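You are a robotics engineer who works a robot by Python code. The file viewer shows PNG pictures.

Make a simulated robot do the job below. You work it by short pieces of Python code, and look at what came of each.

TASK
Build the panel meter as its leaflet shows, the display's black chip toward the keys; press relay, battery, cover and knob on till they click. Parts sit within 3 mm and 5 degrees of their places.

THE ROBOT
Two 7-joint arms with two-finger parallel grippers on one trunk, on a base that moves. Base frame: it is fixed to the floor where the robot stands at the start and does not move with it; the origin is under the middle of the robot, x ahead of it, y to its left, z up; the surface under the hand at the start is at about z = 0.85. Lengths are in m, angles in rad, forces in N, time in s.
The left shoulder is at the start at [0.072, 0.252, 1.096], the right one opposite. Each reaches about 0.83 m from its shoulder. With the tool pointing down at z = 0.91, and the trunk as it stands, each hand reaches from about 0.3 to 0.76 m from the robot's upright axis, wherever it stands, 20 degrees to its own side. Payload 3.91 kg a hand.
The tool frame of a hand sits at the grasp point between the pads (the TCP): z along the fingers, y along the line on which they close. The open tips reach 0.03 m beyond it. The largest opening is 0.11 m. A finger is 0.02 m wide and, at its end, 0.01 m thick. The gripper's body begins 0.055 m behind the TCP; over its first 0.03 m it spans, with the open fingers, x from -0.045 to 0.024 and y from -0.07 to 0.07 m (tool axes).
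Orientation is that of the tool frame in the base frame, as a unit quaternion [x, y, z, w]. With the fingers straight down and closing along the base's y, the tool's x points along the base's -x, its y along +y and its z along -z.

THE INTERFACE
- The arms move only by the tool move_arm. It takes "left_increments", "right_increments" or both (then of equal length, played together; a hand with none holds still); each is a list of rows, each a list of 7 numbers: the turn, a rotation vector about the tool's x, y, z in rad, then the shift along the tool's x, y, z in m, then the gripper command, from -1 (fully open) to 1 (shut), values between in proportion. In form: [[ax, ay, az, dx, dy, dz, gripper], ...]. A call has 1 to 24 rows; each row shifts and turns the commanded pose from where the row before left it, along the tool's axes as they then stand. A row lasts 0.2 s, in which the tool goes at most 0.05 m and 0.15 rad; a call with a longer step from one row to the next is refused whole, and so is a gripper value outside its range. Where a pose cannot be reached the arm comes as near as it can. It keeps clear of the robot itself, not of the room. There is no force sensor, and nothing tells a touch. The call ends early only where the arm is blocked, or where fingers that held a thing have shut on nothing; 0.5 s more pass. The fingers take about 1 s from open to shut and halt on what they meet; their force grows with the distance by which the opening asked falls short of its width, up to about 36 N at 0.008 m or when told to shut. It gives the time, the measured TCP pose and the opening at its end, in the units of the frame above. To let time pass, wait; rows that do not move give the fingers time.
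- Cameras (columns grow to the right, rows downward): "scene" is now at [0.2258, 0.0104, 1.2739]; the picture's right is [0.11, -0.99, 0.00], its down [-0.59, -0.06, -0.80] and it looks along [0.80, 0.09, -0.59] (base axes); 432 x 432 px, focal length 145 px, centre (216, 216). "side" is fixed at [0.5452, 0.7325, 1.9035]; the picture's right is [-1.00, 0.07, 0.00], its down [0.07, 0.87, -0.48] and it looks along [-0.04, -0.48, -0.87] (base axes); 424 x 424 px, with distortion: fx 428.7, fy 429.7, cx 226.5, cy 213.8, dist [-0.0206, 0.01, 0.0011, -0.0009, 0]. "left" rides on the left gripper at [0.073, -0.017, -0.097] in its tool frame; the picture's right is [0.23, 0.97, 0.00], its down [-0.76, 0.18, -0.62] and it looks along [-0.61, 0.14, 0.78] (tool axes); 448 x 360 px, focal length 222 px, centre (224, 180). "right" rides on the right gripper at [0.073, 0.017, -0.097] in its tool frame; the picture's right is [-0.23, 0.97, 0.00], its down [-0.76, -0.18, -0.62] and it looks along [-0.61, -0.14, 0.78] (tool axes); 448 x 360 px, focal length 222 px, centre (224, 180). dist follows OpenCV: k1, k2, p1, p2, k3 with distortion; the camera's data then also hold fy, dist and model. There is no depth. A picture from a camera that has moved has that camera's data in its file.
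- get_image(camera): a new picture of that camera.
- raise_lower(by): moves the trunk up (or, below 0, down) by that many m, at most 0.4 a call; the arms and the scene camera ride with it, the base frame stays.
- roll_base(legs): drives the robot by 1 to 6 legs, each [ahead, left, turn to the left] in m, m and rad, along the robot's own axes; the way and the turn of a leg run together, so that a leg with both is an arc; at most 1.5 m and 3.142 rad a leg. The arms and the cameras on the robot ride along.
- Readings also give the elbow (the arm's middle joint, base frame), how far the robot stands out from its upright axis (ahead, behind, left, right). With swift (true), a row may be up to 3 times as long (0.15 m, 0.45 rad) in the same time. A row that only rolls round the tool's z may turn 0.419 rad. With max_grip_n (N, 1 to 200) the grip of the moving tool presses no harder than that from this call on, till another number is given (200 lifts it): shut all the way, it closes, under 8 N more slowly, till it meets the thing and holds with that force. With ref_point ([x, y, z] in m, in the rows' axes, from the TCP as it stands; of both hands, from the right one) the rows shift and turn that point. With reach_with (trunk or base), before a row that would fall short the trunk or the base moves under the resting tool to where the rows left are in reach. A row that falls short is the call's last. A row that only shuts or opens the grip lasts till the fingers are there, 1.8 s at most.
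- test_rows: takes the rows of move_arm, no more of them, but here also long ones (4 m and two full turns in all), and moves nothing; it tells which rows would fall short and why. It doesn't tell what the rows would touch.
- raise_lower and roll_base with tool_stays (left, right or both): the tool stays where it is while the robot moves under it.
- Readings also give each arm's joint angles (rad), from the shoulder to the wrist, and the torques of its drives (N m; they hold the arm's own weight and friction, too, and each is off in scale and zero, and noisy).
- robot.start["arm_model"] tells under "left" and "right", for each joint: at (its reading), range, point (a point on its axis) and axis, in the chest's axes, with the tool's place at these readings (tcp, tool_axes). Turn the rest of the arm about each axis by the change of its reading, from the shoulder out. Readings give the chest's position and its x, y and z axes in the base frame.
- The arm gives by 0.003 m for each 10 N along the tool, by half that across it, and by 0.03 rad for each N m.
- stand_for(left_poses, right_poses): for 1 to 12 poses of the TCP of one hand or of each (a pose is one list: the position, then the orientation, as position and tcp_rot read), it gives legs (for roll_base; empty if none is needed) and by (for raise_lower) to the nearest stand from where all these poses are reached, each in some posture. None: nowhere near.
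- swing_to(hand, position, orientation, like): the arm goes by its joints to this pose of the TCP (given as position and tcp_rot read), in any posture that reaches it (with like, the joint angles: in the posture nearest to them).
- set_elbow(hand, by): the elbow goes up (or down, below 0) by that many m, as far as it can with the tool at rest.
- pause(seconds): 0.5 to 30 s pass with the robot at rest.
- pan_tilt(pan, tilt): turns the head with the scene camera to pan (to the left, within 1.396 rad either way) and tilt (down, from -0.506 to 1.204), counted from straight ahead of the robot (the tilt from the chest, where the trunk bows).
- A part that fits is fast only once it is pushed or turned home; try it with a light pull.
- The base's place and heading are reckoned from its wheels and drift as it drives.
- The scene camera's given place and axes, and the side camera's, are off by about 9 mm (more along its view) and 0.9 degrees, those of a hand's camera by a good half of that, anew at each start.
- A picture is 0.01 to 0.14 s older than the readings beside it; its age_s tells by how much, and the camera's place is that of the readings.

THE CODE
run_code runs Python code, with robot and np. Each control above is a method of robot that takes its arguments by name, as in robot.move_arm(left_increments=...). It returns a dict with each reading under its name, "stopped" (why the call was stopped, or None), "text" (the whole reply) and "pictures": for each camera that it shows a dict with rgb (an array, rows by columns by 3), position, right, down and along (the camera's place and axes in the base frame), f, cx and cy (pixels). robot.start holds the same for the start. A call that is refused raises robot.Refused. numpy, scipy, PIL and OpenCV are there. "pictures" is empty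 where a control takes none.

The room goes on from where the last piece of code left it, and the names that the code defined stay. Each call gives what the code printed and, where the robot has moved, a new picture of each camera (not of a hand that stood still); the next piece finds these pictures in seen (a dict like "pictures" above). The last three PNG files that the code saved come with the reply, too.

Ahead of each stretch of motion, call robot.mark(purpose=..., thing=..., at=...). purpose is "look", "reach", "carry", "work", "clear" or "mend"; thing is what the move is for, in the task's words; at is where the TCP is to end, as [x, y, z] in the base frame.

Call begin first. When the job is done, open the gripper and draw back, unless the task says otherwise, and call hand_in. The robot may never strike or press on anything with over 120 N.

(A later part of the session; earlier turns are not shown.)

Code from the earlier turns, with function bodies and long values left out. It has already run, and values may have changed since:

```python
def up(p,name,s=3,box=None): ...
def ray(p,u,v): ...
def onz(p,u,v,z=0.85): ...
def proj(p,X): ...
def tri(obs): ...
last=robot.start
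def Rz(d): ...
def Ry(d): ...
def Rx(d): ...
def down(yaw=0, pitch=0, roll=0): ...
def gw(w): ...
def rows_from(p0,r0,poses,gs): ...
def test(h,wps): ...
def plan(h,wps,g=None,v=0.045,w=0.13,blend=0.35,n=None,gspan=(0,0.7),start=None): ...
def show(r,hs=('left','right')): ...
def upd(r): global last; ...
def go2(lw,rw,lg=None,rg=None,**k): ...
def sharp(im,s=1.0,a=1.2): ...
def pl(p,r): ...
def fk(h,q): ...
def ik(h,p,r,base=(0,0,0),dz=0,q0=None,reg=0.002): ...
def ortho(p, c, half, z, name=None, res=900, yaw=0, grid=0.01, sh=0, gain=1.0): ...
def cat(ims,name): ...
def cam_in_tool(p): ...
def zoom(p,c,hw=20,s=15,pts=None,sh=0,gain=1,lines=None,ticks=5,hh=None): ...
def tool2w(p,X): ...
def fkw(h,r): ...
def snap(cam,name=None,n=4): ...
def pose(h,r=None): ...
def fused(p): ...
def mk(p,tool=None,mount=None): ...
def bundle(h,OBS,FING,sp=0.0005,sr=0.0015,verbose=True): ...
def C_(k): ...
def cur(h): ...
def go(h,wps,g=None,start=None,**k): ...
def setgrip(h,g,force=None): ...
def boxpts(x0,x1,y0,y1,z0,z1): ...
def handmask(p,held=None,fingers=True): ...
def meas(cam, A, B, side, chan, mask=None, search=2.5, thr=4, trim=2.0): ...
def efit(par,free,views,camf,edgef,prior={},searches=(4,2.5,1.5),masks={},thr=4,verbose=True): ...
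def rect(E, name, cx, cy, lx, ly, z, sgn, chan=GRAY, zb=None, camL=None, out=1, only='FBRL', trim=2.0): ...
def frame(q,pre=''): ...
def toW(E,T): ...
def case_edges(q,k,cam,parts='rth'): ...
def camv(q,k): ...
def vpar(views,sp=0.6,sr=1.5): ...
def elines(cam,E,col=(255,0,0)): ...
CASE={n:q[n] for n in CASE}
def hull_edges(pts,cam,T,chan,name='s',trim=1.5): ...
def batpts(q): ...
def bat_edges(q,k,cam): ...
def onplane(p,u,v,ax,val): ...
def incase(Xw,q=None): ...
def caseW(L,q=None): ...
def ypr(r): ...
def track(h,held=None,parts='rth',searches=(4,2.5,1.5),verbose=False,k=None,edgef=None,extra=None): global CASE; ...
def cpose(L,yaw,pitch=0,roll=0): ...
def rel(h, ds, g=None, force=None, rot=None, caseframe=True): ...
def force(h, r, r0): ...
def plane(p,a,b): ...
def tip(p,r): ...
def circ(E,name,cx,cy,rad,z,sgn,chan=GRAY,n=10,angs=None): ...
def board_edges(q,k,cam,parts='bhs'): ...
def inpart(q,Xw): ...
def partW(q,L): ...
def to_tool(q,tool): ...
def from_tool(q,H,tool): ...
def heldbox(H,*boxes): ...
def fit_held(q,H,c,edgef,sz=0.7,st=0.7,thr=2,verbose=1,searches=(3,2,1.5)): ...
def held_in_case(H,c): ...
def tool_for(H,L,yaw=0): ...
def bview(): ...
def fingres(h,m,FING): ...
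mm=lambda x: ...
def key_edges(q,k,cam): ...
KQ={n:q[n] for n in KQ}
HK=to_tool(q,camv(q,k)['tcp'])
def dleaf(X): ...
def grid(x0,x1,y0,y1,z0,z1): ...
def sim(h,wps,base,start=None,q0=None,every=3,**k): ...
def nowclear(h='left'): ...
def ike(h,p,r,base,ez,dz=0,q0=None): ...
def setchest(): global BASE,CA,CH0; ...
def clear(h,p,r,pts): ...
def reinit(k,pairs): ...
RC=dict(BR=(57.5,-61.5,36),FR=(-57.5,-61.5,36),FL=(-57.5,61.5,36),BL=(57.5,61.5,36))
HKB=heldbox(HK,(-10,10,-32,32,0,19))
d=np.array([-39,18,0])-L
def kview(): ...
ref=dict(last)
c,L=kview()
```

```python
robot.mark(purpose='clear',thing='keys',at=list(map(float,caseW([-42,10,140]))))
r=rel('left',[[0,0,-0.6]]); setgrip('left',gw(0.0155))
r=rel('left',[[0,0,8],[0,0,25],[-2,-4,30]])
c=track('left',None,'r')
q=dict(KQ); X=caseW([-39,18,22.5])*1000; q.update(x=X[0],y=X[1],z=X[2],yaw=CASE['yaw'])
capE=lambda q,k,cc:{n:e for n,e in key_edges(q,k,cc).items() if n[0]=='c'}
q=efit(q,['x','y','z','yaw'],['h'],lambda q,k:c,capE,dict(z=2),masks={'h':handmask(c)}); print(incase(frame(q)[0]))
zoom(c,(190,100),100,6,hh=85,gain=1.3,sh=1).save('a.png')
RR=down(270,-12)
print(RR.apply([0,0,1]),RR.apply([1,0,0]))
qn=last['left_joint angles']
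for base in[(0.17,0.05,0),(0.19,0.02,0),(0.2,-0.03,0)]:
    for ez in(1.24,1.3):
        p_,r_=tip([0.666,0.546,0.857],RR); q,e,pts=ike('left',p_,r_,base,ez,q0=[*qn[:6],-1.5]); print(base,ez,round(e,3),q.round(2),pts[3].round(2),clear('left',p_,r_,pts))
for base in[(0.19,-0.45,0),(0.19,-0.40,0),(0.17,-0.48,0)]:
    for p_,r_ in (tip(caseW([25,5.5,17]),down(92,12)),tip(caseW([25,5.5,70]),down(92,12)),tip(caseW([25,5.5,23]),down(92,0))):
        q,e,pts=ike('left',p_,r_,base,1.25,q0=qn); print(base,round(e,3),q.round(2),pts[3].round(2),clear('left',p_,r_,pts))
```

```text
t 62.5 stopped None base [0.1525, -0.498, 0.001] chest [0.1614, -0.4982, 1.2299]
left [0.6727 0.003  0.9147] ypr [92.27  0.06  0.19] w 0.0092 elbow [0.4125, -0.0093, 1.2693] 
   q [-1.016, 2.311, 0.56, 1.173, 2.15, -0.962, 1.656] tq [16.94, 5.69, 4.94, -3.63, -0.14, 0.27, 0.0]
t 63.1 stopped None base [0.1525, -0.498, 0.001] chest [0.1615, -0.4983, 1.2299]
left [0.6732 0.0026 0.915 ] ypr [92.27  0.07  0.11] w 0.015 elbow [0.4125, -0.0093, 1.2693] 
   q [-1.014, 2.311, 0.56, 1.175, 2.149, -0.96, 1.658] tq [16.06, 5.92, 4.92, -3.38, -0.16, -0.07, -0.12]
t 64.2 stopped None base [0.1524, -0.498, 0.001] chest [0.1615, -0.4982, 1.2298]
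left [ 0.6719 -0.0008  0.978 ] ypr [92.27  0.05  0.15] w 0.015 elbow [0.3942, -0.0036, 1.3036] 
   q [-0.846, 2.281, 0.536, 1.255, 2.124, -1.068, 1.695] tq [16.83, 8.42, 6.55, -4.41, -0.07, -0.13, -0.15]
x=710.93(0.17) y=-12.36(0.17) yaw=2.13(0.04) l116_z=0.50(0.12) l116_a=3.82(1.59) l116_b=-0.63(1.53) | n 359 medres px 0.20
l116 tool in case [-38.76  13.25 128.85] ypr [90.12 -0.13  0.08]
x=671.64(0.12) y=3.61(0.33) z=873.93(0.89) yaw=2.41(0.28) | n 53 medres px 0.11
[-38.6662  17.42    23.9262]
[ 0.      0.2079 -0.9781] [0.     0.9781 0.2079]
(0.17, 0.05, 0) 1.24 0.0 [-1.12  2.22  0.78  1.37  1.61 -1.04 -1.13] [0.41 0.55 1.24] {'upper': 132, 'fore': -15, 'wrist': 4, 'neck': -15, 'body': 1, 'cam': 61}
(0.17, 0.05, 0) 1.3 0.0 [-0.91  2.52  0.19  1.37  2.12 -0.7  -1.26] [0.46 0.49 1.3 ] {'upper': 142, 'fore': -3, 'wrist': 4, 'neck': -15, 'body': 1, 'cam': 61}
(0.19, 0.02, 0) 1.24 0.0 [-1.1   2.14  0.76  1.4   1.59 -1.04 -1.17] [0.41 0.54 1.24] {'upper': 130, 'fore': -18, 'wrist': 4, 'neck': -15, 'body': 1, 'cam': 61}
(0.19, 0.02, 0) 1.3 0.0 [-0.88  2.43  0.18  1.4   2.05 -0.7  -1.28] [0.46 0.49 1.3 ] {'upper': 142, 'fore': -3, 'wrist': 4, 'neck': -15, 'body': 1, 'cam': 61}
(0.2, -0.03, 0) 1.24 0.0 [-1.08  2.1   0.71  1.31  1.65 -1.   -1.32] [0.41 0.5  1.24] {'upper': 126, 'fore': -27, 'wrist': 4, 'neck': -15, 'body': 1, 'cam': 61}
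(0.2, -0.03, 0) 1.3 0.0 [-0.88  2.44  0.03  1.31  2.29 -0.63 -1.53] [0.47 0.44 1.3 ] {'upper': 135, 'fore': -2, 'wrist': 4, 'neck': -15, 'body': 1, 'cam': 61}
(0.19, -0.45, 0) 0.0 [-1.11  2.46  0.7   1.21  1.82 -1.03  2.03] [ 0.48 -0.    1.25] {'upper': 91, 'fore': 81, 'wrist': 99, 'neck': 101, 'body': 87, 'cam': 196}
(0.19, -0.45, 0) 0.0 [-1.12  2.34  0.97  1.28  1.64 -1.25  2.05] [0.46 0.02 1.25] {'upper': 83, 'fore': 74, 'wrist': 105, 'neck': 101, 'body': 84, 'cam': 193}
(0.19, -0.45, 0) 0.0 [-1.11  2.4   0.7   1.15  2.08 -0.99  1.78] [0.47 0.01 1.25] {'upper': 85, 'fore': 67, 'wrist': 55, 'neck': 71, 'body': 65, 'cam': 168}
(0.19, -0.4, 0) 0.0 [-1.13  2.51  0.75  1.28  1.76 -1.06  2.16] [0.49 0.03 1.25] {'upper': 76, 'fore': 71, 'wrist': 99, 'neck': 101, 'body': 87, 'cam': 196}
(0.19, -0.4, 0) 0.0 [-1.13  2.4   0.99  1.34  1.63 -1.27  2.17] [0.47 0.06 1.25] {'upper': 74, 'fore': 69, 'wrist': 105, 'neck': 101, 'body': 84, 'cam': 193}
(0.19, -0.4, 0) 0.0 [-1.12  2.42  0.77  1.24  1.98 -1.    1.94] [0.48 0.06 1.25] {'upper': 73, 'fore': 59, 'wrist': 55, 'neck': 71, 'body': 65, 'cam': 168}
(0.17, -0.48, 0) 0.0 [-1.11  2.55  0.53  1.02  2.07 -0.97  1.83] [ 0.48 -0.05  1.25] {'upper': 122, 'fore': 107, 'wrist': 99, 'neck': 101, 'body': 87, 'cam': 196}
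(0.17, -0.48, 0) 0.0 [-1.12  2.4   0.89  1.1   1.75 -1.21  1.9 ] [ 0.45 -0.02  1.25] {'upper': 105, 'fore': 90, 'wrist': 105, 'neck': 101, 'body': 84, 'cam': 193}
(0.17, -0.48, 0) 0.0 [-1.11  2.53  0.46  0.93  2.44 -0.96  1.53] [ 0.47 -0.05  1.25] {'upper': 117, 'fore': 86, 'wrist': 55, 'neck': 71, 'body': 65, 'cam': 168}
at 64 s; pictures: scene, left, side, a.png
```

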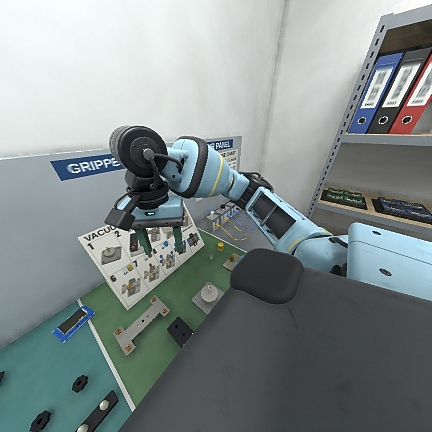

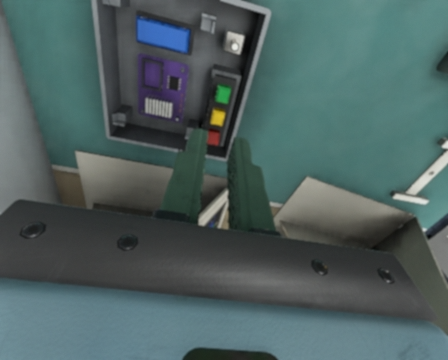

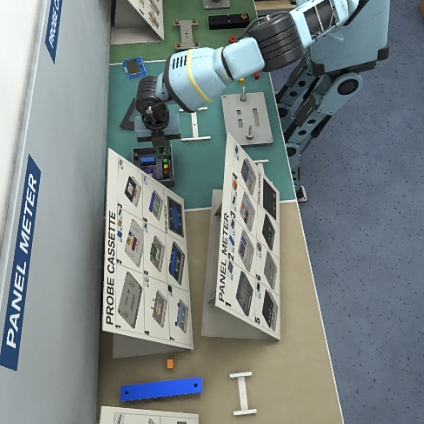

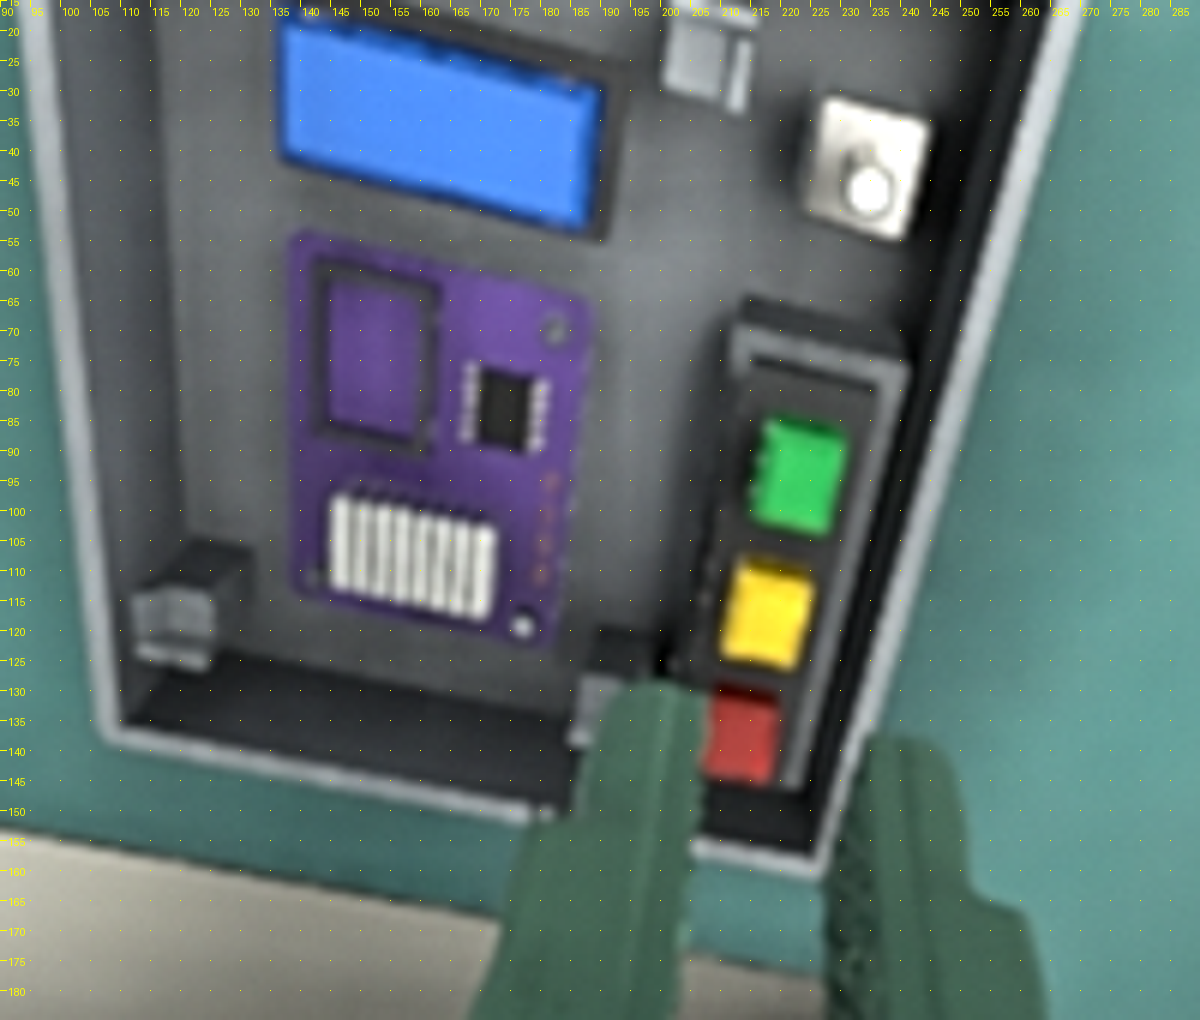

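```python
for lean in(12,16):
  RR=down(270,lean)
  for base in[(0.17,0.05,0),(0.19,0.02,0)]:
    for ez in(1.26,1.3):
        p_,r_=tip([0.666,0.546,0.857],RR); q,e,pts=ike('left',p_,r_,base,ez,q0=[*qn[:6],-1.5]); print(lean,base,ez,round(e,3),q.round(2),pts[3].round(2),clear('left',p_,r_,pts))
RR=down(270,14)
WP=[([0.65,-0.03,1.06],down(130)),([0.62,-0.02,1.16],down(200,5)),([0.62,0.05,1.195],RR)]
q1=sim('left',WP,BASE,w=0.14); print(test('left',WP)['text'])
sim('left',[([0.64,0.60,1.1],RR),tip([0.666,0.562,0.92],RR),tip([0.666,0.546,0.857],RR)],(0.18,0.03,0),start=(np.array([0.62+0.028,0.05+0.528,1.195]),RR),q0=q1)
```

```text
12 (0.17, 0.05, 0) 1.26 0.0 [-1.02  2.32  0.37  1.12  2.62 -0.89 -1.88] [0.43 0.54 1.26] {'upper': 132, 'fore': 35, 'wrist': 34, 'neck': 18, 'body': 1, 'cam': 108}
12 (0.17, 0.05, 0) 1.3 0.0 [-0.99  2.41  0.18  1.12  2.85 -0.85 -2.  ] [0.44 0.52 1.27] {'upper': 129, 'fore': 33, 'wrist': 34, 'neck': 18, 'body': 1, 'cam': 108}
12 (0.19, 0.02, 0) 1.26 0.0 [-1.    2.26  0.34  1.12  2.61 -0.91 -1.94] [0.43 0.52 1.26] {'upper': 126, 'fore': 31, 'wrist': 34, 'neck': 18, 'body': 1, 'cam': 108}
12 (0.19, 0.02, 0) 1.3 0.0 [-0.97  2.36  0.15  1.12  2.85 -0.86 -2.06] [0.45 0.5  1.27] {'upper': 124, 'fore': 29, 'wrist': 34, 'neck': 18, 'body': 1, 'cam': 108}
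16 (0.17, 0.05, 0) 1.26 0.0 [-1.04  2.37  0.27  1.06  2.85 -0.93 -2.04] [0.44 0.53 1.26] {'upper': 124, 'fore': 41, 'wrist': 44, 'neck': 26, 'body': 3, 'cam': 115}
16 (0.17, 0.05, 0) 1.3 0.0 [-1.03  2.37  0.27  1.06  2.85 -0.93 -2.04] [0.44 0.53 1.26] {'upper': 124, 'fore': 41, 'wrist': 44, 'neck': 26, 'body': 3, 'cam': 115}
16 (0.19, 0.02, 0) 1.26 0.0 [-1.02  2.31  0.24  1.05  2.85 -0.94 -2.1 ] [0.44 0.51 1.26] {'upper': 118, 'fore': 36, 'wrist': 44, 'neck': 26, 'body': 3, 'cam': 115}
16 (0.19, 0.02, 0) 1.3 0.0 [-1.02  2.31  0.24  1.06  2.85 -0.94 -2.1 ] [0.44 0.51 1.26] {'upper': 118, 'fore': 36, 'wrist': 44, 'neck': 26, 'body': 3, 'cam': 115}
0 [ 0.67  -0.004  0.986] 0.0 [-0.81  2.28  0.52  1.29  2.12 -1.07  1.78] el [ 0.39 -0.    1.31] {'upper': 169, 'fore': 89, 'wrist': 106, 'neck': 98, 'body': 75, 'cam': 172}
3 [ 0.656 -0.022  1.037] 0.0 [-0.62  2.29  0.43  1.41  2.15 -1.12  2.24] el [ 0.37 -0.    1.35] {'upper': 209, 'fore': 122, 'wrist': 151, 'neck': 137, 'body': 87, 'cam': 178}
6 [ 0.645 -0.028  1.078] 0.0 [-0.48  2.32  0.35  1.46  2.21 -1.17  2.65] el [ 0.36 -0.01  1.38] {'upper': 241, 'fore': 153, 'wrist': 180, 'neck': 156, 'body': 115, 'cam': 168}
9 [ 0.635 -0.025  1.111] 0.0 [-0.39  2.37  0.26  1.45  2.3  -1.23  2.99] el [ 0.35 -0.02  1.4 ] {'upper': 267, 'fore': 178, 'wrist': 199, 'neck': 165, 'body': 130, 'cam': 153}
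11 [ 0.628 -0.023  1.134] 0.011 [-0.32  2.56 -0.02  1.41  2.66 -1.17  2.99] el [ 0.36 -0.06  1.44] {'upper': 307, 'fore': 202, 'wrist': 208, 'neck': 173, 'body': 132, 'cam': 152}
12 [ 0.625 -0.022  1.145] 0.027 [-0.31  2.56 -0.07  1.38  2.75 -1.21  2.99] el [ 0.35 -0.06  1.44] {'upper': 309, 'fore': 204, 'wrist': 208, 'neck': 178, 'body': 131, 'cam': 154}
13 [ 0.621 -0.02   1.155] 0.044 [-0.29  2.56 -0.12  1.35  2.84 -1.24  2.99] el [ 0.35 -0.06  1.44] {'upper': 311, 'fore': 204, 'wrist': 207, 'neck': 183, 'body': 132, 'cam': 159}
14 [ 0.62  -0.015  1.162] 0.06 [-0.3   2.56 -0.14  1.3   2.85 -1.28  2.99] el [ 0.35 -0.06  1.44] {'upper': 310, 'fore': 207, 'wrist': 211, 'neck': 184, 'body': 132, 'cam': 159}
15 [ 0.62  -0.008  1.166] 0.078 [-0.32  2.56 -0.16  1.24  2.85 -1.33  2.99] el [ 0.36 -0.06  1.44] {'upper': 305, 'fore': 208, 'wrist': 215, 'neck': 184, 'body': 131, 'cam': 158}
16 [0.62 0.   1.17] 0.098 [-0.36  2.56 -0.16  1.16  2.85 -1.4   2.99] el [ 0.36 -0.06  1.43] {'upper': 298, 'fore': 210, 'wrist': 222, 'neck': 183, 'body': 131, 'cam': 160}
17 [0.62  0.008 1.174] 0.118 [-0.42  2.56 -0.16  1.03  2.85 -1.51  2.99] el [ 0.38 -0.06  1.42] {'upper': 284, 'fore': 213, 'wrist': 222, 'neck': 182, 'body': 132, 'cam': 165}
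18 [0.62  0.015 1.178] 0.132 [-0.99  2.55  0.14  0.09  2.85 -2.    2.99] el [ 0.45 -0.06  1.28] {'upper': 153, 'fore': 160, 'wrist': 204, 'neck': 182, 'body': 133, 'cam': 172}
19 [0.62  0.023 1.182] 0.149 [-1.01  2.52  0.15  0.04  2.85 -2.    2.99] el [ 0.45 -0.05  1.28] {'upper': 146, 'fore': 153, 'wrist': 209, 'neck': 183, 'body': 134, 'cam': 180}
20 [0.62  0.031 1.185] 0.168 [-1.    2.5   0.14  0.04  2.85 -2.    2.99] el [ 0.44 -0.05  1.28] {'upper': 144, 'fore': 151, 'wrist': 215, 'neck': 183, 'body': 134, 'cam': 182}
21 [0.62  0.038 1.189] 0.188 [-0.98  2.47  0.14  0.04  2.85 -2.    2.99] el [ 0.44 -0.04  1.28] {'upper': 143, 'fore': 150, 'wrist': 222, 'neck': 184, 'body': 134, 'cam': 175}
22 [0.62  0.046 1.193] 0.209 [-0.97  2.45  0.13  0.04  2.85 -2.    2.99] el [ 0.43 -0.03  1.28] {'upper': 142, 'fore': 150, 'wrist': 229, 'neck': 185, 'body': 135, 'cam': 170}
23 [0.62  0.05  1.195] 0.22 [-0.97  2.43  0.12  0.04  2.85 -2.    2.99] el [ 0.43 -0.03  1.28] {'upper': 142, 'fore': 150, 'wrist': 232, 'neck': 186, 'body': 136, 'cam': 167}
min {'upper': 142, 'fore': 89, 'wrist': 106, 'neck': 98, 'body': 75, 'cam': 151}
left hand would fall short: row 2, 3 (row 2: joint 2, 7 at its end (1 is at the shoulder); short by 0.033 m and 0.401 rad; another posture of the arm reaches the last pose; with reach_with the robot looks for a place from which the rows are in reach)
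0 [0.646 0.582 1.176] 0.217 [-1.01  2.42  0.16  0.04  2.85 -2.    2.99] el [0.46 0.5  1.27] {'upper': 117, 'fore': 127, 'wrist': 258, 'neck': 184, 'body': 136, 'cam': 232}
1 [0.643 0.591 1.137] 0.212 [-1.09  2.38  0.24  0.04  2.85 -2.    2.99] el [0.45 0.51 1.25] {'upper': 102, 'fore': 112, 'wrist': 240, 'neck': 162, 'body': 110, 'cam': 219}
2 [0.642 0.597 1.098] 0.209 [-1.14  2.36  0.29  0.04  2.85 -2.    2.99] el [0.45 0.51 1.23] {'upper': 94, 'fore': 104, 'wrist': 232, 'neck': 143, 'body': 90, 'cam': 209}
3 [0.647 0.592 1.06 ] 0.215 [-1.14  2.33  0.34  0.17  2.85 -1.88  2.99] el [0.44 0.52 1.23] {'upper': 98, 'fore': 107, 'wrist': 215, 'neck': 118, 'body': 70, 'cam': 190}
4 [0.654 0.584 1.021] 0.219 [-1.14  2.26  0.42  0.37  2.85 -1.67  2.99] el [0.43 0.53 1.23] {'upper': 110, 'fore': 114, 'wrist': 195, 'neck': 94, 'body': 51, 'cam': 170}
5 [0.66  0.576 0.983] 0.22 [-1.14  2.15  0.52  0.63  2.85 -1.39  2.99] el [0.4  0.55 1.23] {'upper': 134, 'fore': 128, 'wrist': 184, 'neck': 71, 'body': 42, 'cam': 151}
6 [0.665 0.568 0.944] 0.216 [-1.07  1.88  0.58  1.15  2.85 -0.8   2.99] el [0.33 0.59 1.23] {'upper': 205, 'fore': 118, 'wrist': 147, 'neck': 49, 'body': 20, 'cam': 134}
7 [0.666 0.558 0.905] 0.211 [-1.14  1.81  0.64  1.33  2.85 -0.53  2.99] el [0.3  0.6  1.22] {'upper': 219, 'fore': 95, 'wrist': 109, 'neck': 31, 'body': 5, 'cam': 119}
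8 [0.666 0.553 0.886] 0.208 [-1.14  1.8   0.62  1.39  2.85 -0.45  2.99] el [0.3  0.6  1.22] {'upper': 221, 'fore': 86, 'wrist': 94, 'neck': 22, 'body': 1, 'cam': 112}
min {'upper': 94, 'fore': 86, 'wrist': 94, 'neck': 22, 'body': 1, 'cam': 112}
at 64 s; pictures: scene, side
```

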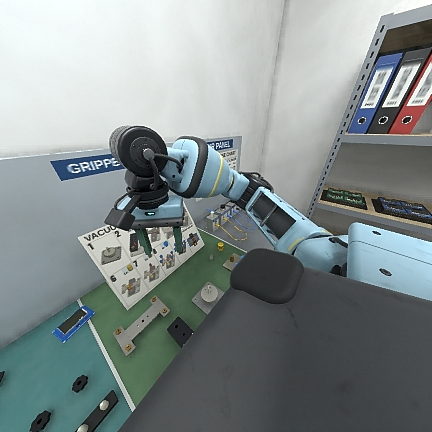

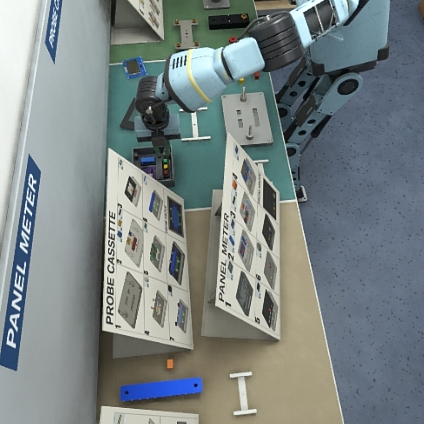

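```python
for lean in(18,21):
  RR=down(-90,lean)
  for base in[(0.17,0.06,0),(0.20,0.02,0)]:
    for ez in(1.2,1.25):
        p_,r_=tip([0.666,0.548,0.857],RR); q,e,pts=ike('left',p_,r_,base,ez,q0=[*qn[:6],-1.5]); print(lean,base,ez,round(e,3),q.round(2),pts[3].round(2),clear('left',p_,r_,pts))
RR=down(-90,20)
WP=[([0.65,-0.04,1.07],down(40)),([0.62,-0.03,1.17],down(-30,5)),([0.61,0.06,1.195],RR)]
q1=sim('left',WP,BASE,w=0.145,every=6); print(test('left',WP)['text'])
q2=sim('left',[([0.65,0.63,1.08],RR),tip([0.666,0.575,0.92],RR),tip([0.666,0.548,0.857],RR)],(0.19,0.03,0),start=(np.array([0.61+0.038,0.06+0.528,1.195]),RR),q0=q1)
```

```text
18 (0.17, 0.06, 0) 1.2 0.0 [-1.14  2.23  0.63  1.06  2.52 -1.01 -1.88] [0.41 0.56 1.23] {'upper': 133, 'fore': 55, 'wrist': 51, 'neck': 32, 'body': 9, 'cam': 121}
18 (0.17, 0.06, 0) 1.25 0.0 [-1.07  2.32  0.39  1.06  2.76 -0.96 -2.  ] [0.43 0.55 1.25] {'upper': 128, 'fore': 51, 'wrist': 51, 'neck': 32, 'body': 9, 'cam': 121}
18 (0.2, 0.02, 0) 1.2 0.0 [-1.14  2.12  0.66  1.07  2.45 -1.05 -1.93] [0.41 0.55 1.23] {'upper': 123, 'fore': 48, 'wrist': 51, 'neck': 32, 'body': 9, 'cam': 121}
18 (0.2, 0.02, 0) 1.25 0.0 [-1.04  2.22  0.36  1.07  2.72 -0.98 -2.06] [0.43 0.53 1.25] {'upper': 119, 'fore': 45, 'wrist': 51, 'neck': 32, 'body': 9, 'cam': 121}
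21 (0.17, 0.06, 0) 1.2 0.0 [-1.14  2.26  0.55  1.01  2.67 -1.03 -1.99] [0.42 0.56 1.23] {'upper': 126, 'fore': 59, 'wrist': 59, 'neck': 39, 'body': 14, 'cam': 126}
21 (0.17, 0.06, 0) 1.25 0.0 [-1.09  2.32  0.38  1.01  2.85 -1.   -2.07] [0.43 0.55 1.24] {'upper': 122, 'fore': 56, 'wrist': 59, 'neck': 39, 'body': 14, 'cam': 126}
21 (0.2, 0.02, 0) 1.2 0.0 [-1.14  2.15  0.58  1.01  2.61 -1.07 -2.04] [0.42 0.54 1.23] {'upper': 116, 'fore': 52, 'wrist': 59, 'neck': 39, 'body': 14, 'cam': 126}
21 (0.2, 0.02, 0) 1.25 0.0 [-1.07  2.24  0.33  1.01  2.85 -1.03 -2.15] [0.44 0.53 1.25] {'upper': 111, 'fore': 49, 'wrist': 59, 'neck': 39, 'body': 14, 'cam': 126}
0 [ 0.67  -0.004  0.985] 0.0 [-0.82  2.27  0.54  1.28  2.11 -1.08  1.65] el [0.39 0.   1.31] {'upper': 166, 'fore': 88, 'wrist': 106, 'neck': 98, 'body': 74, 'cam': 177}
6 [ 0.65  -0.039  1.069] 0.0 [-0.61  2.2   0.62  1.48  2.01 -1.27  0.98] el [0.36 0.01 1.34] {'upper': 206, 'fore': 139, 'wrist': 181, 'neck': 161, 'body': 116, 'cam': 191}
12 [ 0.63  -0.033  1.138] 0.0 [-0.47  2.09  0.71  1.55  1.95 -1.42  0.17] el [0.32 0.04 1.34] {'upper': 228, 'fore': 170, 'wrist': 209, 'neck': 174, 'body': 141, 'cam': 152}
18 [0.616 0.008 1.18 ] 0.0 [-0.45  1.98  0.83  1.4   2.03 -1.57 -0.82] el [0.29 0.05 1.33] {'upper': 228, 'fore': 178, 'wrist': 217, 'neck': 173, 'body': 147, 'cam': 141}
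23 [0.61  0.06  1.195] 0.0 [-0.59  2.03  0.91  1.03  2.17 -1.77 -1.68] el [0.32 0.04 1.32] {'upper': 210, 'fore': 180, 'wrist': 223, 'neck': 176, 'body': 129, 'cam': 152}
min {'upper': 166, 'fore': 88, 'wrist': 106, 'neck': 98, 'body': 74, 'cam': 141}
every row is in reach
0 [0.648 0.595 1.176] 0.0 [-0.62  2.01  0.91  1.03  2.17 -1.74 -1.71] el [0.35 0.57 1.31] {'upper': 223, 'fore': 210, 'wrist': 241, 'neck': 190, 'body': 144, 'cam': 238}
3 [0.653 0.622 1.059] 0.0 [-0.87  1.99  0.88  0.97  2.22 -1.53 -1.87] el [0.37 0.58 1.27] {'upper': 193, 'fore': 154, 'wrist': 174, 'neck': 142, 'body': 100, 'cam': 217}
6 [0.666 0.582 0.942] 0.0 [-1.13  2.05  0.88  1.03  2.31 -1.24 -1.88] el [0.39 0.57 1.23] {'upper': 151, 'fore': 83, 'wrist': 92, 'neck': 69, 'body': 38, 'cam': 153}
8 [0.666 0.558 0.885] 0.0 [-1.14  2.17  0.6   1.04  2.57 -1.04 -1.98] el [0.42 0.55 1.23] {'upper': 122, 'fore': 54, 'wrist': 56, 'neck': 37, 'body': 12, 'cam': 124}
min {'upper': 122, 'fore': 54, 'wrist': 56, 'neck': 37, 'body': 12, 'cam': 124}
at 64 s; pictures: scene, side
```

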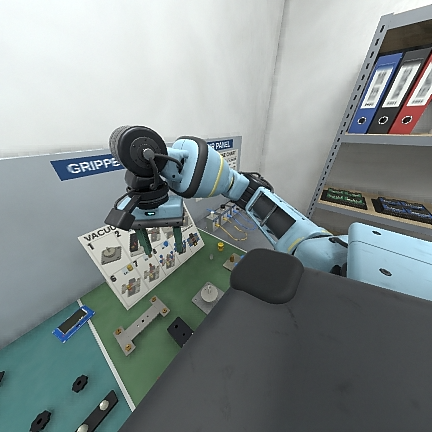

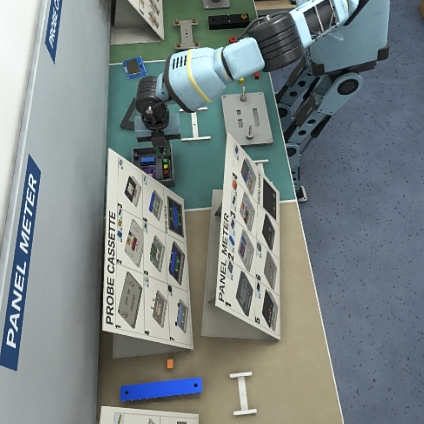

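```python
D=snap('side','d2')
for n,u,v,z in [('L3 top',303,1220,1.11),('L3 bottom',597,1243,0.852),('L2 bottom',580,1048,0.852),('relay',510,1090,0.863),('bar',605,1133,0.858),('bar',362,1157,0.858),('H',755,1115,0.856),('H',770,1235,0.856),('H',690,1122,0.856)]: print(n,onz(D,u/3,v/3,z))
off=np.array([0.003,0.004,0])
LF=[np.array([[0.345,0.095,0.85],[0.402,0.51,0.85],[0.497,0.076,1.11]]),np.array([[0.625,0.103,0.85],[0.611,0.518,0.85],[0.776,0.108,1.11]]),np.array([[0.609,0.664,0.85],[0.66,1.08,0.85],[0.762,0.648,1.11]])]
for lean in(10,14,18):
    p_,r_=tip([0.666,0.552,0.857],down(-90,lean)); q,e,pts=ike('left',p_,r_,(0.19,0.03,0),1.24,q0=[*qn[:6],-1.5]); print(lean,clear('left',p_,r_,pts))
for base in[(0.15,0.05,0),(0.10,0.1,0)]:
  for pit in(30,36):
    for ez in(1.2,1.26,1.32):
        p_,r_=tip([0.668,0.548,0.858],down(0,pit)); q,e,pts=ike('left',p_,r_,base,ez,q0=[*qn[:4],1.5,-0.6,0.5]); print(base,pit,ez,round(e,3),q.round(2),pts[3].round(2),clear('left',p_,r_,pts))
```

```text
L3 top [0.7528 0.6505 1.11  ]
L3 bottom [0.6009 0.6557 0.852 ]
L2 bottom [0.6082 0.5135 0.852 ]
relay [0.6629 0.5434 0.863 ]
bar [0.5911 0.5797 0.858 ]
bar [0.7767 0.5833 0.858 ]
H [0.4746 0.575  0.856 ]
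H [0.4721 0.6603 0.856 ]
H [0.5253 0.5763 0.856 ]
10 {'upper': 134, 'fore': 34, 'wrist': 29, 'neck': 21, 'body': 1, 'cam': 5}
14 {'upper': 128, 'fore': 42, 'wrist': 18, 'neck': 29, 'body': 7, 'cam': 1}
18 {'upper': 120, 'fore': 48, 'wrist': 8, 'neck': 21, 'body': 14, 'cam': -1}
(0.15, 0.05, 0) 30 1.2 0.0 [-1.14  1.93  0.81  1.61  1.24 -0.49  0.64] [0.31 0.61 1.22] {'upper': 220, 'fore': 15, 'wrist': 3, 'neck': 40, 'body': 9, 'cam': 48}
(0.15, 0.05, 0) 30 1.26 0.0 [-0.92  2.06  0.44  1.61  1.28 -0.33  0.76] [0.34 0.59 1.26] {'upper': 211, 'fore': 11, 'wrist': 3, 'neck': 40, 'body': 9, 'cam': 48}
(0.15, 0.05, 0) 30 1.32 0.0 [-0.8   2.39 -0.02  1.61 -0.61 -0.06  2.99] [0.4  0.53 1.31] {'upper': 187, 'fore': -6, 'wrist': 3, 'neck': 40, 'body': 9, 'cam': 48}
(0.15, 0.05, 0) 36 1.2 0.0 [-1.14  1.89  0.77  1.65  0.97 -0.39  0.88] [0.3  0.61 1.22] {'upper': 228, 'fore': 20, 'wrist': -2, 'neck': 33, 'body': 16, 'cam': 49}
(0.15, 0.05, 0) 36 1.26 0.0 [-0.9   2.04  0.37  1.65  0.76 -0.25  1.26] [0.33 0.59 1.26] {'upper': 217, 'fore': 15, 'wrist': -2, 'neck': 33, 'body': 16, 'cam': 49}
(0.15, 0.05, 0) 36 1.32 0.0 [-0.8   2.36 -0.03  1.65 -0.64 -0.22  2.99] [0.4  0.54 1.31] {'upper': 188, 'fore': -1, 'wrist': -2, 'neck': 33, 'body': 16, 'cam': 49}
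(0.1, 0.1, 0) 30 1.2 0.0 [-1.14  2.14  0.77  1.51  1.26 -0.47  0.79] [0.32 0.62 1.23] {'upper': 222, 'fore': 17, 'wrist': 3, 'neck': 40, 'body': 9, 'cam': 48}
(0.1, 0.1, 0) 30 1.26 0.0 [-1.01  2.24  0.52  1.51  1.3  -0.34  0.88] [0.34 0.6  1.26] {'upper': 214, 'fore': 13, 'wrist': 3, 'neck': 40, 'body': 9, 'cam': 48}
(0.1, 0.1, 0) 30 1.32 0.0 [-0.89  2.56  0.06  1.51 -0.19 -0.03  2.74] [0.39 0.54 1.31] {'upper': 190, 'fore': -5, 'wrist': 3, 'neck': 40, 'body': 9, 'cam': 48}
(0.1, 0.1, 0) 36 1.2 0.0 [-1.14  2.11  0.73  1.57  0.93 -0.4   1.09] [0.31 0.63 1.23] {'upper': 231, 'fore': 22, 'wrist': -2, 'neck': 33, 'body': 16, 'cam': 49}
(0.1, 0.1, 0) 36 1.26 0.0 [-1.    2.23  0.47  1.57  0.79 -0.28  1.38] [0.33 0.61 1.26] {'upper': 220, 'fore': 17, 'wrist': -2, 'neck': 33, 'body': 16, 'cam': 49}
(0.1, 0.1, 0) 36 1.32 0.0 [-0.89  2.54  0.04  1.57 -0.46 -0.2   2.99] [0.39 0.54 1.31] {'upper': 191, 'fore': 0, 'wrist': -2, 'neck': 33, 'body': 16, 'cam': 49}
at 64 s; pictures: none, as the robot has not moved
```

```python
LF[2]=np.array([[0.604,0.660,0.85],[0.62,1.08,0.85],[0.755,0.654,1.11]])
out=[]
base=(0.17,0.06,0)
for yaw,pit in [(y,p) for y in(-84,-78,-72,-65,-55) for p in(18,22,26,30)]+[(y,p) for y in(-10,-18,-25,-35) for p in(30,36,42)]:
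    p_,r_=tip([0.666,0.549,0.858],down(yaw,pit)); q,e,pts=ike('left',p_,r_,base,1.24,q0=[*qn[:4],2,-0.8,np.radians(yaw)]); d=clear('left',p_,r_,pts)
    print(yaw,pit,min(d.values()),round(e,3),q.round(2),d)
```

```text
-84 18 3 0.0 [-1.1   2.22  0.57  1.1   2.55 -0.95 -1.79] {'upper': 139, 'fore': 53, 'wrist': 13, 'neck': 26, 'body': 11, 'cam': 3}
-84 22 0 0.0 [-1.1   2.26  0.48  1.04  2.76 -0.98 -1.94] {'upper': 132, 'fore': 60, 'wrist': 5, 'neck': 16, 'body': 18, 'cam': 0}
-84 26 -3 0.001 [-1.14  2.25  0.49  0.98  2.85 -1.03 -2.02] {'upper': 127, 'fore': 67, 'wrist': 0, 'neck': 7, 'body': 25, 'cam': -3}
-84 30 -7 0.01 [-1.14  2.22  0.52  1.    2.85 -1.04 -2.03] {'upper': 136, 'fore': 73, 'wrist': 6, 'neck': 0, 'body': 19, 'cam': -7}
-78 18 11 0.0 [-1.1   2.19  0.6   1.14  2.49 -0.92 -1.66] {'upper': 148, 'fore': 53, 'wrist': 18, 'neck': 29, 'body': 11, 'cam': 13}
-78 22 11 0.0 [-1.1   2.21  0.53  1.1   2.68 -0.93 -1.8 ] {'upper': 144, 'fore': 61, 'wrist': 12, 'neck': 20, 'body': 18, 'cam': 11}
-78 26 7 0.0 [-1.11  2.23  0.47  1.04  2.85 -0.96 -1.93] {'upper': 138, 'fore': 68, 'wrist': 8, 'neck': 12, 'body': 23, 'cam': 7}
-78 30 4 0.005 [-1.14  2.19  0.54  1.03  2.85 -0.99 -1.95] {'upper': 142, 'fore': 76, 'wrist': 10, 'neck': 5, 'body': 17, 'cam': 4}
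-72 18 11 0.0 [-1.09  2.15  0.63  1.19  2.44 -0.88 -1.53] {'upper': 156, 'fore': 51, 'wrist': 24, 'neck': 32, 'body': 11, 'cam': 23}
-72 22 18 0.0 [-1.09  2.16  0.57  1.15  2.61 -0.88 -1.66] {'upper': 154, 'fore': 60, 'wrist': 20, 'neck': 24, 'body': 18, 'cam': 21}
-72 26 17 0.0 [-1.09  2.19  0.49  1.11  2.8  -0.89 -1.81] {'upper': 150, 'fore': 68, 'wrist': 17, 'neck': 17, 'body': 20, 'cam': 18}
-72 30 11 0.0 [-1.14  2.16  0.55  1.06  2.85 -0.94 -1.87] {'upper': 149, 'fore': 78, 'wrist': 15, 'neck': 11, 'body': 13, 'cam': 15}
-65 18 10 0.0 [-1.08  2.12  0.65  1.24  2.37 -0.83 -1.37] {'upper': 165, 'fore': 49, 'wrist': 32, 'neck': 36, 'body': 10, 'cam': 35}
-65 22 17 0.0 [-1.08  2.12  0.6   1.21  2.53 -0.82 -1.5 ] {'upper': 166, 'fore': 58, 'wrist': 29, 'neck': 29, 'body': 17, 'cam': 32}
-65 26 14 0.0 [-1.08  2.13  0.54  1.18  2.7  -0.82 -1.64] {'upper': 165, 'fore': 67, 'wrist': 27, 'neck': 23, 'body': 14, 'cam': 30}
-65 30 8 0.0 [-1.09  2.13  0.51  1.15  2.85 -0.84 -1.76] {'upper': 163, 'fore': 76, 'wrist': 26, 'neck': 18, 'body': 8, 'cam': 28}
-55 18 8 0.0 [-1.07  2.08  0.67  1.3   2.27 -0.77 -1.13] {'upper': 176, 'fore': 46, 'wrist': 42, 'neck': 38, 'body': 8, 'cam': 52}
-55 22 9 0.0 [-1.06  2.07  0.63  1.29  2.41 -0.74 -1.25] {'upper': 180, 'fore': 55, 'wrist': 41, 'neck': 37, 'body': 9, 'cam': 49}
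-55 26 3 0.0 [-1.06  2.06  0.59  1.28  2.56 -0.71 -1.39] {'upper': 183, 'fore': 63, 'wrist': 41, 'neck': 32, 'body': 3, 'cam': 47}
-55 30 2 0.0 [-1.05  2.06  0.53  1.26  2.75 -0.7  -1.55] {'upper': 183, 'fore': 71, 'wrist': 42, 'neck': 28, 'body': 2, 'cam': 45}
-10 30 14 0.0 [-0.97  1.91  0.59  1.65  1.42 -0.38  0.35] {'upper': 223, 'fore': 31, 'wrist': 21, 'neck': 47, 'body': 14, 'cam': 60}
-10 36 19 0.0 [-0.94  1.89  0.5   1.69  1.17 -0.24  0.58] {'upper': 229, 'fore': 38, 'wrist': 19, 'neck': 48, 'body': 21, 'cam': 61}
-10 42 19 0.0 [-0.83  1.98  0.24  1.71  2.85  0.13 -1.03] {'upper': 224, 'fore': 39, 'wrist': 19, 'neck': 45, 'body': 29, 'cam': 63}
-18 30 16 0.0 [-0.98  1.92  0.58  1.6   1.74 -0.36 -0.09] {'upper': 222, 'fore': 41, 'wrist': 36, 'neck': 50, 'body': 16, 'cam': 74}
-18 36 24 0.0 [-0.94  1.9   0.5   1.63  1.78 -0.21 -0.14] {'upper': 228, 'fore': 48, 'wrist': 37, 'neck': 57, 'body': 24, 'cam': 76}
-18 42 24 0.0 [-0.92  1.89  0.41  1.64  2.3  -0.05 -0.67] {'upper': 231, 'fore': 54, 'wrist': 39, 'neck': 62, 'body': 24, 'cam': 79}
-25 30 18 0.0 [-0.98  1.93  0.58  1.55  2.03 -0.38 -0.47] {'upper': 219, 'fore': 48, 'wrist': 49, 'neck': 53, 'body': 18, 'cam': 89}
-25 36 18 0.0 [-0.95  1.91  0.49  1.57  2.3  -0.25 -0.75] {'upper': 225, 'fore': 57, 'wrist': 53, 'neck': 60, 'body': 18, 'cam': 92}
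-25 42 16 0.0 [-0.97  1.88  0.48  1.57  2.85 -0.18 -1.32] {'upper': 229, 'fore': 64, 'wrist': 57, 'neck': 63, 'body': 16, 'cam': 91}
-35 30 11 0.0 [-1.    1.96  0.57  1.47  2.35 -0.46 -0.92] {'upper': 212, 'fore': 58, 'wrist': 68, 'neck': 51, 'body': 11, 'cam': 80}
-35 36 8 0.0 [-0.98  1.94  0.49  1.47  2.7  -0.39 -1.26] {'upper': 216, 'fore': 67, 'wrist': 74, 'neck': 50, 'body': 8, 'cam': 76}
-35 42 7 0.0 [-1.1   1.87  0.64  1.46  2.85 -0.39 -1.48] {'upper': 223, 'fore': 76, 'wrist': 78, 'neck': 48, 'body': 7, 'cam': 72}
at 64 s; pictures: none, as the robot has not moved
```

```python
RR=down(-75,22)
robot.mark(purpose='reach',thing='relay',at=list(map(float,tip([0.666,0.549,0.858],RR)[0])))
CASE_B=dict(CASE)
r=go('left',[([0.65,-0.04,1.07],down(40)),([0.62,-0.03,1.17],down(-30,8)),([0.61,0.05,1.195],RR)],g=gw(0.032),w=0.145); nowclear()
if r and not r['stopped'] and last['left_position'][2]>1.18:
    r=upd(robot.roll_base(legs=[[0.015,0.54,0]])); show(r); setchest(); nowclear()
p=snap('left','y1',8); up(p,'a.png',3)
```

```text
t 68.9 stopped None base [0.1525, -0.498, 0.001] chest [0.1618, -0.4981, 1.2298]
left [0.6101 0.0486 1.1916] ypr [-74.72 -22.32   0.12] w 0.032 elbow [0.2924, 0.0562, 1.3191] 
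   q [-0.501, 1.955, 0.853, 1.168, 2.19, -1.646, -1.374] tq [12.05, 13.31, 7.6, -2.32, 0.16, -0.03, -0.17]
{'upper': 220, 'fore': 173, 'wrist': 211, 'neck': 168, 'body': 123, 'cam': 134}
t 74.0 stopped None base [0.1608, 0.0569, 0.001] chest [0.1763, 0.056, 1.2308]
left [0.627  0.6006 1.1915] ypr [-74.85 -22.24   0.12] w 0.032 elbow [0.3089, 0.608, 1.3166] 
   q [-0.499, 1.953, 0.852, 1.169, 2.189, -1.646, -1.37] tq [12.6, 13.92, 8.17, -1.69, 0.12, 0.04, -0.13]
right [ 0.5362 -0.1372  1.189 ] ypr [-44.67  -0.17   0.27] w 0.0598 elbow [0.4575, -0.4014, 1.2391] 
   q [1.843, 0.745, -1.061, 2.077, -1.309, 2.011, -0.97] tq [11.6, 0.46, 3.84, -3.91, 0.13, -0.42, -0.1]
{'upper': 261, 'fore': 228, 'wrist': 237, 'neck': 190, 'body': 138, 'cam': 206}
at 74 s; pictures: scene, right, left, side, a.png
```

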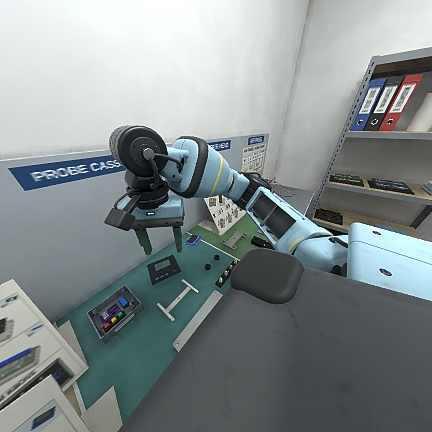

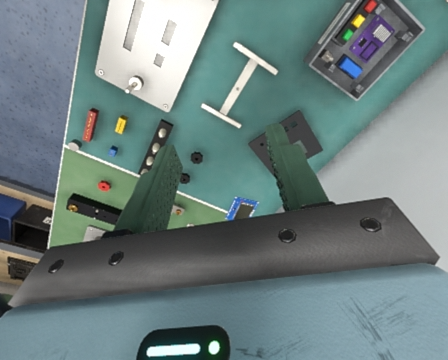

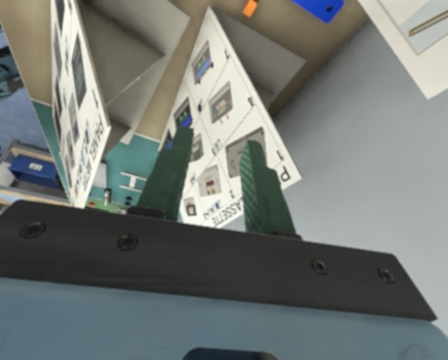

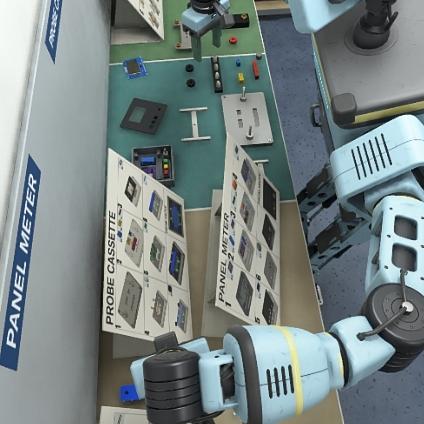

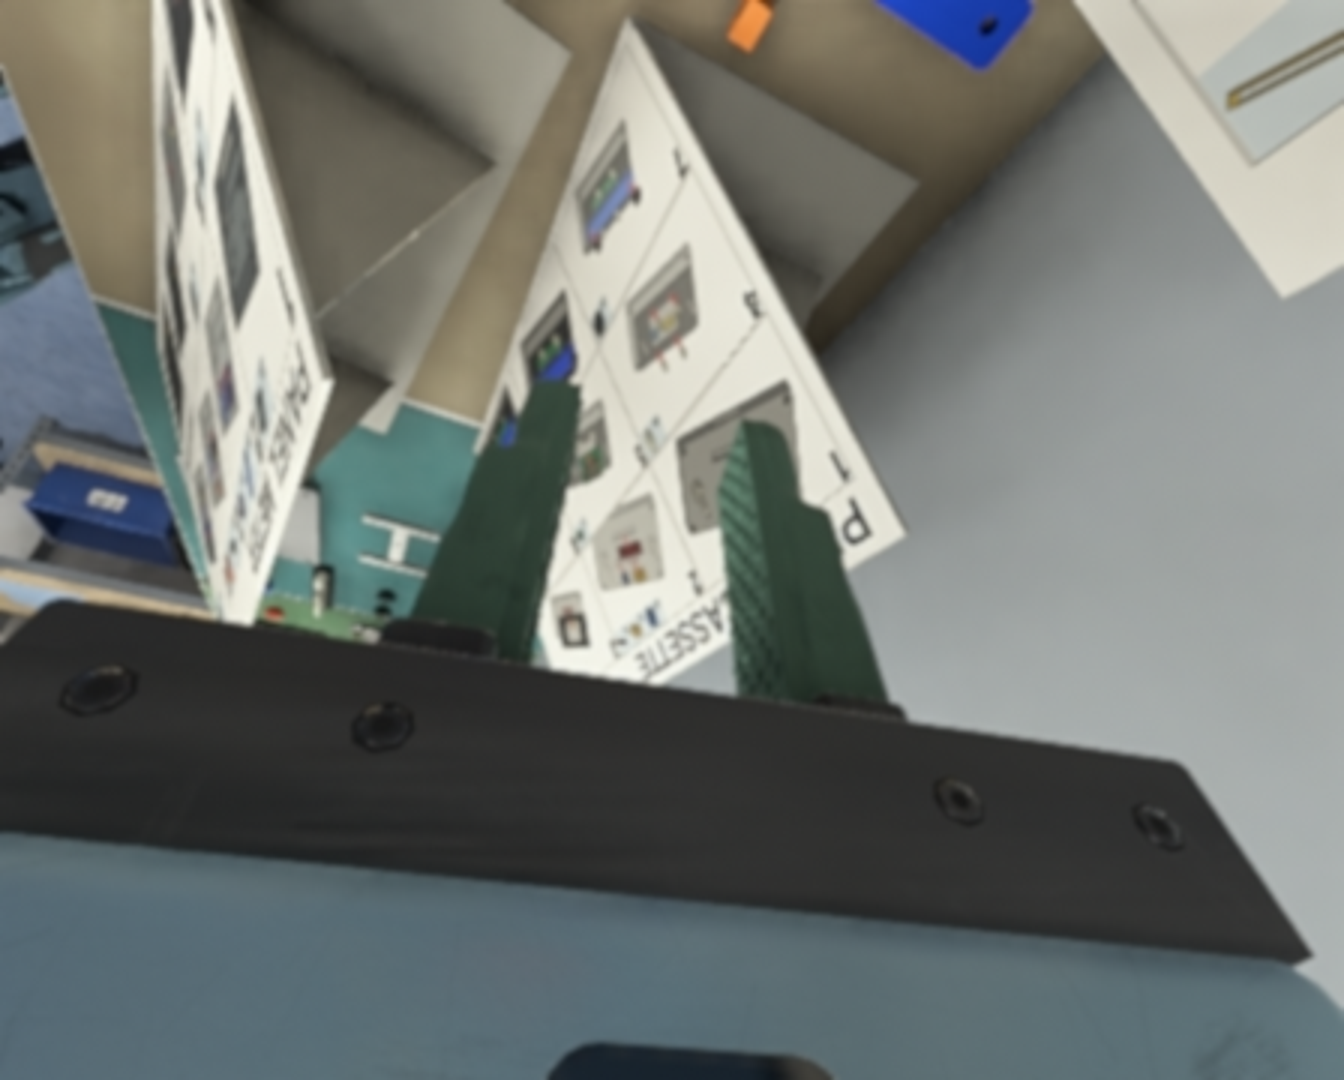

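```python
cy=C_('y1'); snap('right','rpark2')
A1=onz(cy,330/3,378/3,1.109);A2=onz(cy,908/3,533/3,1.109);B2=onz(cy,630/3,18/3,0.852);A3=onz(cy,1283/3,298/3,1.109);RL=onz(cy,750/3,26/3,0.863)
print(A1,A2,B2,A3,RL,np.linalg.norm(A2-B2),onz(cy,920/3,183/3,0.853))
n,d0=plane(cy,(1283/3,298/3),(1072/3,0)); xb=A3[0]-0.1485; B3=np.array([xb,(d0-n[0]*xb-n[2]*0.852)/n[1],0.852]); print('L3 bottom (rough)',B3)
sh=A1-np.array([0.5481,0.4886,1.109]); print('shift vs side cam',sh,A2-[0.7581,0.5202,1.109],A3-[0.7528,0.6505,1.109],B2-[0.6082,0.5135,0.852],RL-[0.6629,0.5434,0.863])
```

```text
[0.5515 0.4967 1.109 ] [0.7696 0.5279 1.109 ] [0.6146 0.5268 0.852 ] [0.7625 0.6607 1.109 ] [0.6681 0.5576 0.863 ] 0.30013122559268246 [0.8048 0.5353 0.853 ]
L3 bottom (rough) [0.614 0.667 0.852]
shift vs side cam [0.0034 0.0081 0.    ] [0.0115 0.0077 0.    ] [0.0097 0.0102 0.    ] [0.0064 0.0133 0.    ] [0.0052 0.0142 0.    ]
at 74 s; pictures: none, as the robot has not moved
```

```python
LF0=[a.copy() for a in LF]
LF=[np.array([[0.404,0.518,0.85],[0.349,0.102,0.85],A1]),np.array([B2,B2+[0.012,-0.42,0],A2+[0,0.003,0]]),np.array([[0.612,0.666,0.85],[0.628,1.086,0.85],A3])]
G=np.array([0.668,0.5585,0.858])
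WP=[([0.615,0.60,1.08],RR),tip([0.622,0.578,0.94],RR),tip(G+[-0.022,0.008,0.042],RR)]
q1=sim('left',WP+[tip(G,RR)],BASE,every=1)
t=test('left',WP+[tip(G,RR)])['text']; print(t)
```

```text
0 [0.625 0.6   1.172] 0.0 [-0.52  1.92  0.84  1.21  2.18 -1.61 -1.37] el [0.31 0.61 1.31] {'upper': 259, 'fore': 212, 'wrist': 225, 'neck': 182, 'body': 128, 'cam': 202}
1 [0.621 0.6   1.132] 0.0 [-0.56  1.88  0.82  1.28  2.15 -1.52 -1.38] el [0.3  0.62 1.29] {'upper': 258, 'fore': 187, 'wrist': 195, 'neck': 158, 'body': 104, 'cam': 184}
2 [0.617 0.6   1.092] 0.0 [-0.61  1.84  0.79  1.32  2.14 -1.44 -1.4 ] el [0.29 0.62 1.28] {'upper': 256, 'fore': 164, 'wrist': 168, 'neck': 134, 'body': 87, 'cam': 168}
3 [0.616 0.597 1.052] 0.0 [-0.68  1.84  0.77  1.34  2.15 -1.34 -1.42] el [0.29 0.62 1.27] {'upper': 252, 'fore': 142, 'wrist': 143, 'neck': 116, 'body': 67, 'cam': 148}
4 [0.617 0.593 1.012] 0.0 [-0.78  1.85  0.75  1.34  2.18 -1.24 -1.46] el [0.3  0.62 1.26] {'upper': 243, 'fore': 121, 'wrist': 121, 'neck': 100, 'body': 47, 'cam': 126}
5 [0.621 0.589 0.973] 0.0 [-0.89  1.88  0.75  1.32  2.22 -1.14 -1.51] el [0.32 0.62 1.25] {'upper': 230, 'fore': 102, 'wrist': 98, 'neck': 79, 'body': 28, 'cam': 103}
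6 [0.637 0.58  0.938] 0.0 [-1.02  1.97  0.77  1.25  2.31 -1.06 -1.56] el [0.34 0.61 1.25] {'upper': 202, 'fore': 82, 'wrist': 67, 'neck': 53, 'body': 16, 'cam': 72}
7 [0.656 0.573 0.903] 0.0 [-1.14  2.07  0.75  1.13  2.44 -0.99 -1.65] el [0.37 0.59 1.23] {'upper': 165, 'fore': 68, 'wrist': 35, 'neck': 30, 'body': 15, 'cam': 38}
8 [0.665 0.569 0.886] 0.0 [-1.14  2.17  0.6   1.06  2.63 -0.94 -1.75] el [0.4  0.57 1.23] {'upper': 141, 'fore': 61, 'wrist': 20, 'neck': 23, 'body': 20, 'cam': 21}
min {'upper': 141, 'fore': 61, 'wrist': 20, 'neck': 23, 'body': 15, 'cam': 21}
every row is in reach
at 74 s; pictures: scene, side
```

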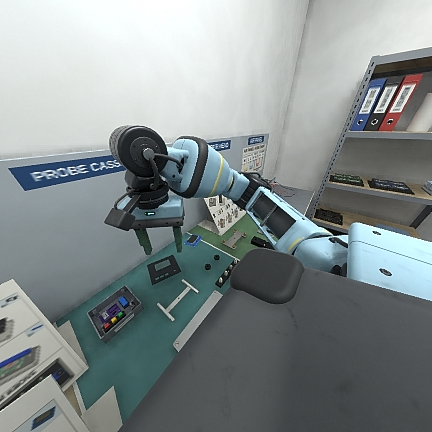

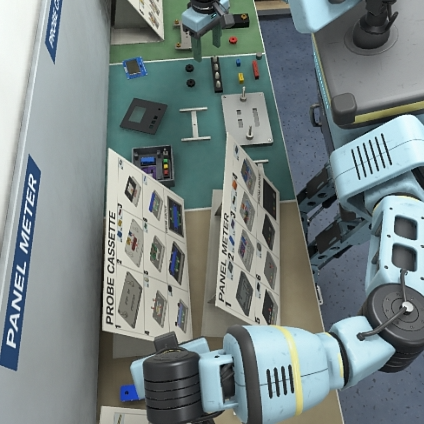

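```python
WP=[([0.61,0.60,1.08],RR),tip([0.605,0.578,0.93],RR),tip(G+[-0.025,0.008,0.028],RR)]
q1=sim('left',WP,BASE,every=99)
r=go('left',WP,v=0.04); nowclear()
p=snap('left','y2',8); up(p,'a.png',3)
```

```text
0 [0.624 0.6   1.171] 0.0 [-0.51  1.92  0.84  1.22  2.17 -1.6  -1.37] el [0.3  0.61 1.31] {'upper': 259, 'fore': 211, 'wrist': 225, 'neck': 182, 'body': 128, 'cam': 202}
7 [0.64  0.577 0.914] 0.0 [-1.1   2.    0.77  1.21  2.35 -1.01 -1.6 ] el [0.35 0.6  1.24] {'upper': 188, 'fore': 74, 'wrist': 53, 'neck': 42, 'body': 10, 'cam': 57}
min {'upper': 188, 'fore': 74, 'wrist': 53, 'neck': 42, 'body': 10, 'cam': 57}
t 76.3 stopped None base [0.1607, 0.0568, 0.001] chest [0.1759, 0.0561, 1.2309]
left [0.6406 0.5767 0.9135] ypr [-74.87 -22.23   0.11] w 0.032 elbow [0.3597, 0.5991, 1.2352] 
   q [-1.079, 2.012, 0.735, 1.206, 2.384, -0.997, -1.618] tq [14.25, 5.27, 6.29, -2.7, 0.07, 0.08, -0.11]
{'upper': 187, 'fore': 74, 'wrist': 53, 'neck': 42, 'body': 10, 'cam': 57}
at 76 s; pictures: scene, left, side, a.png
```

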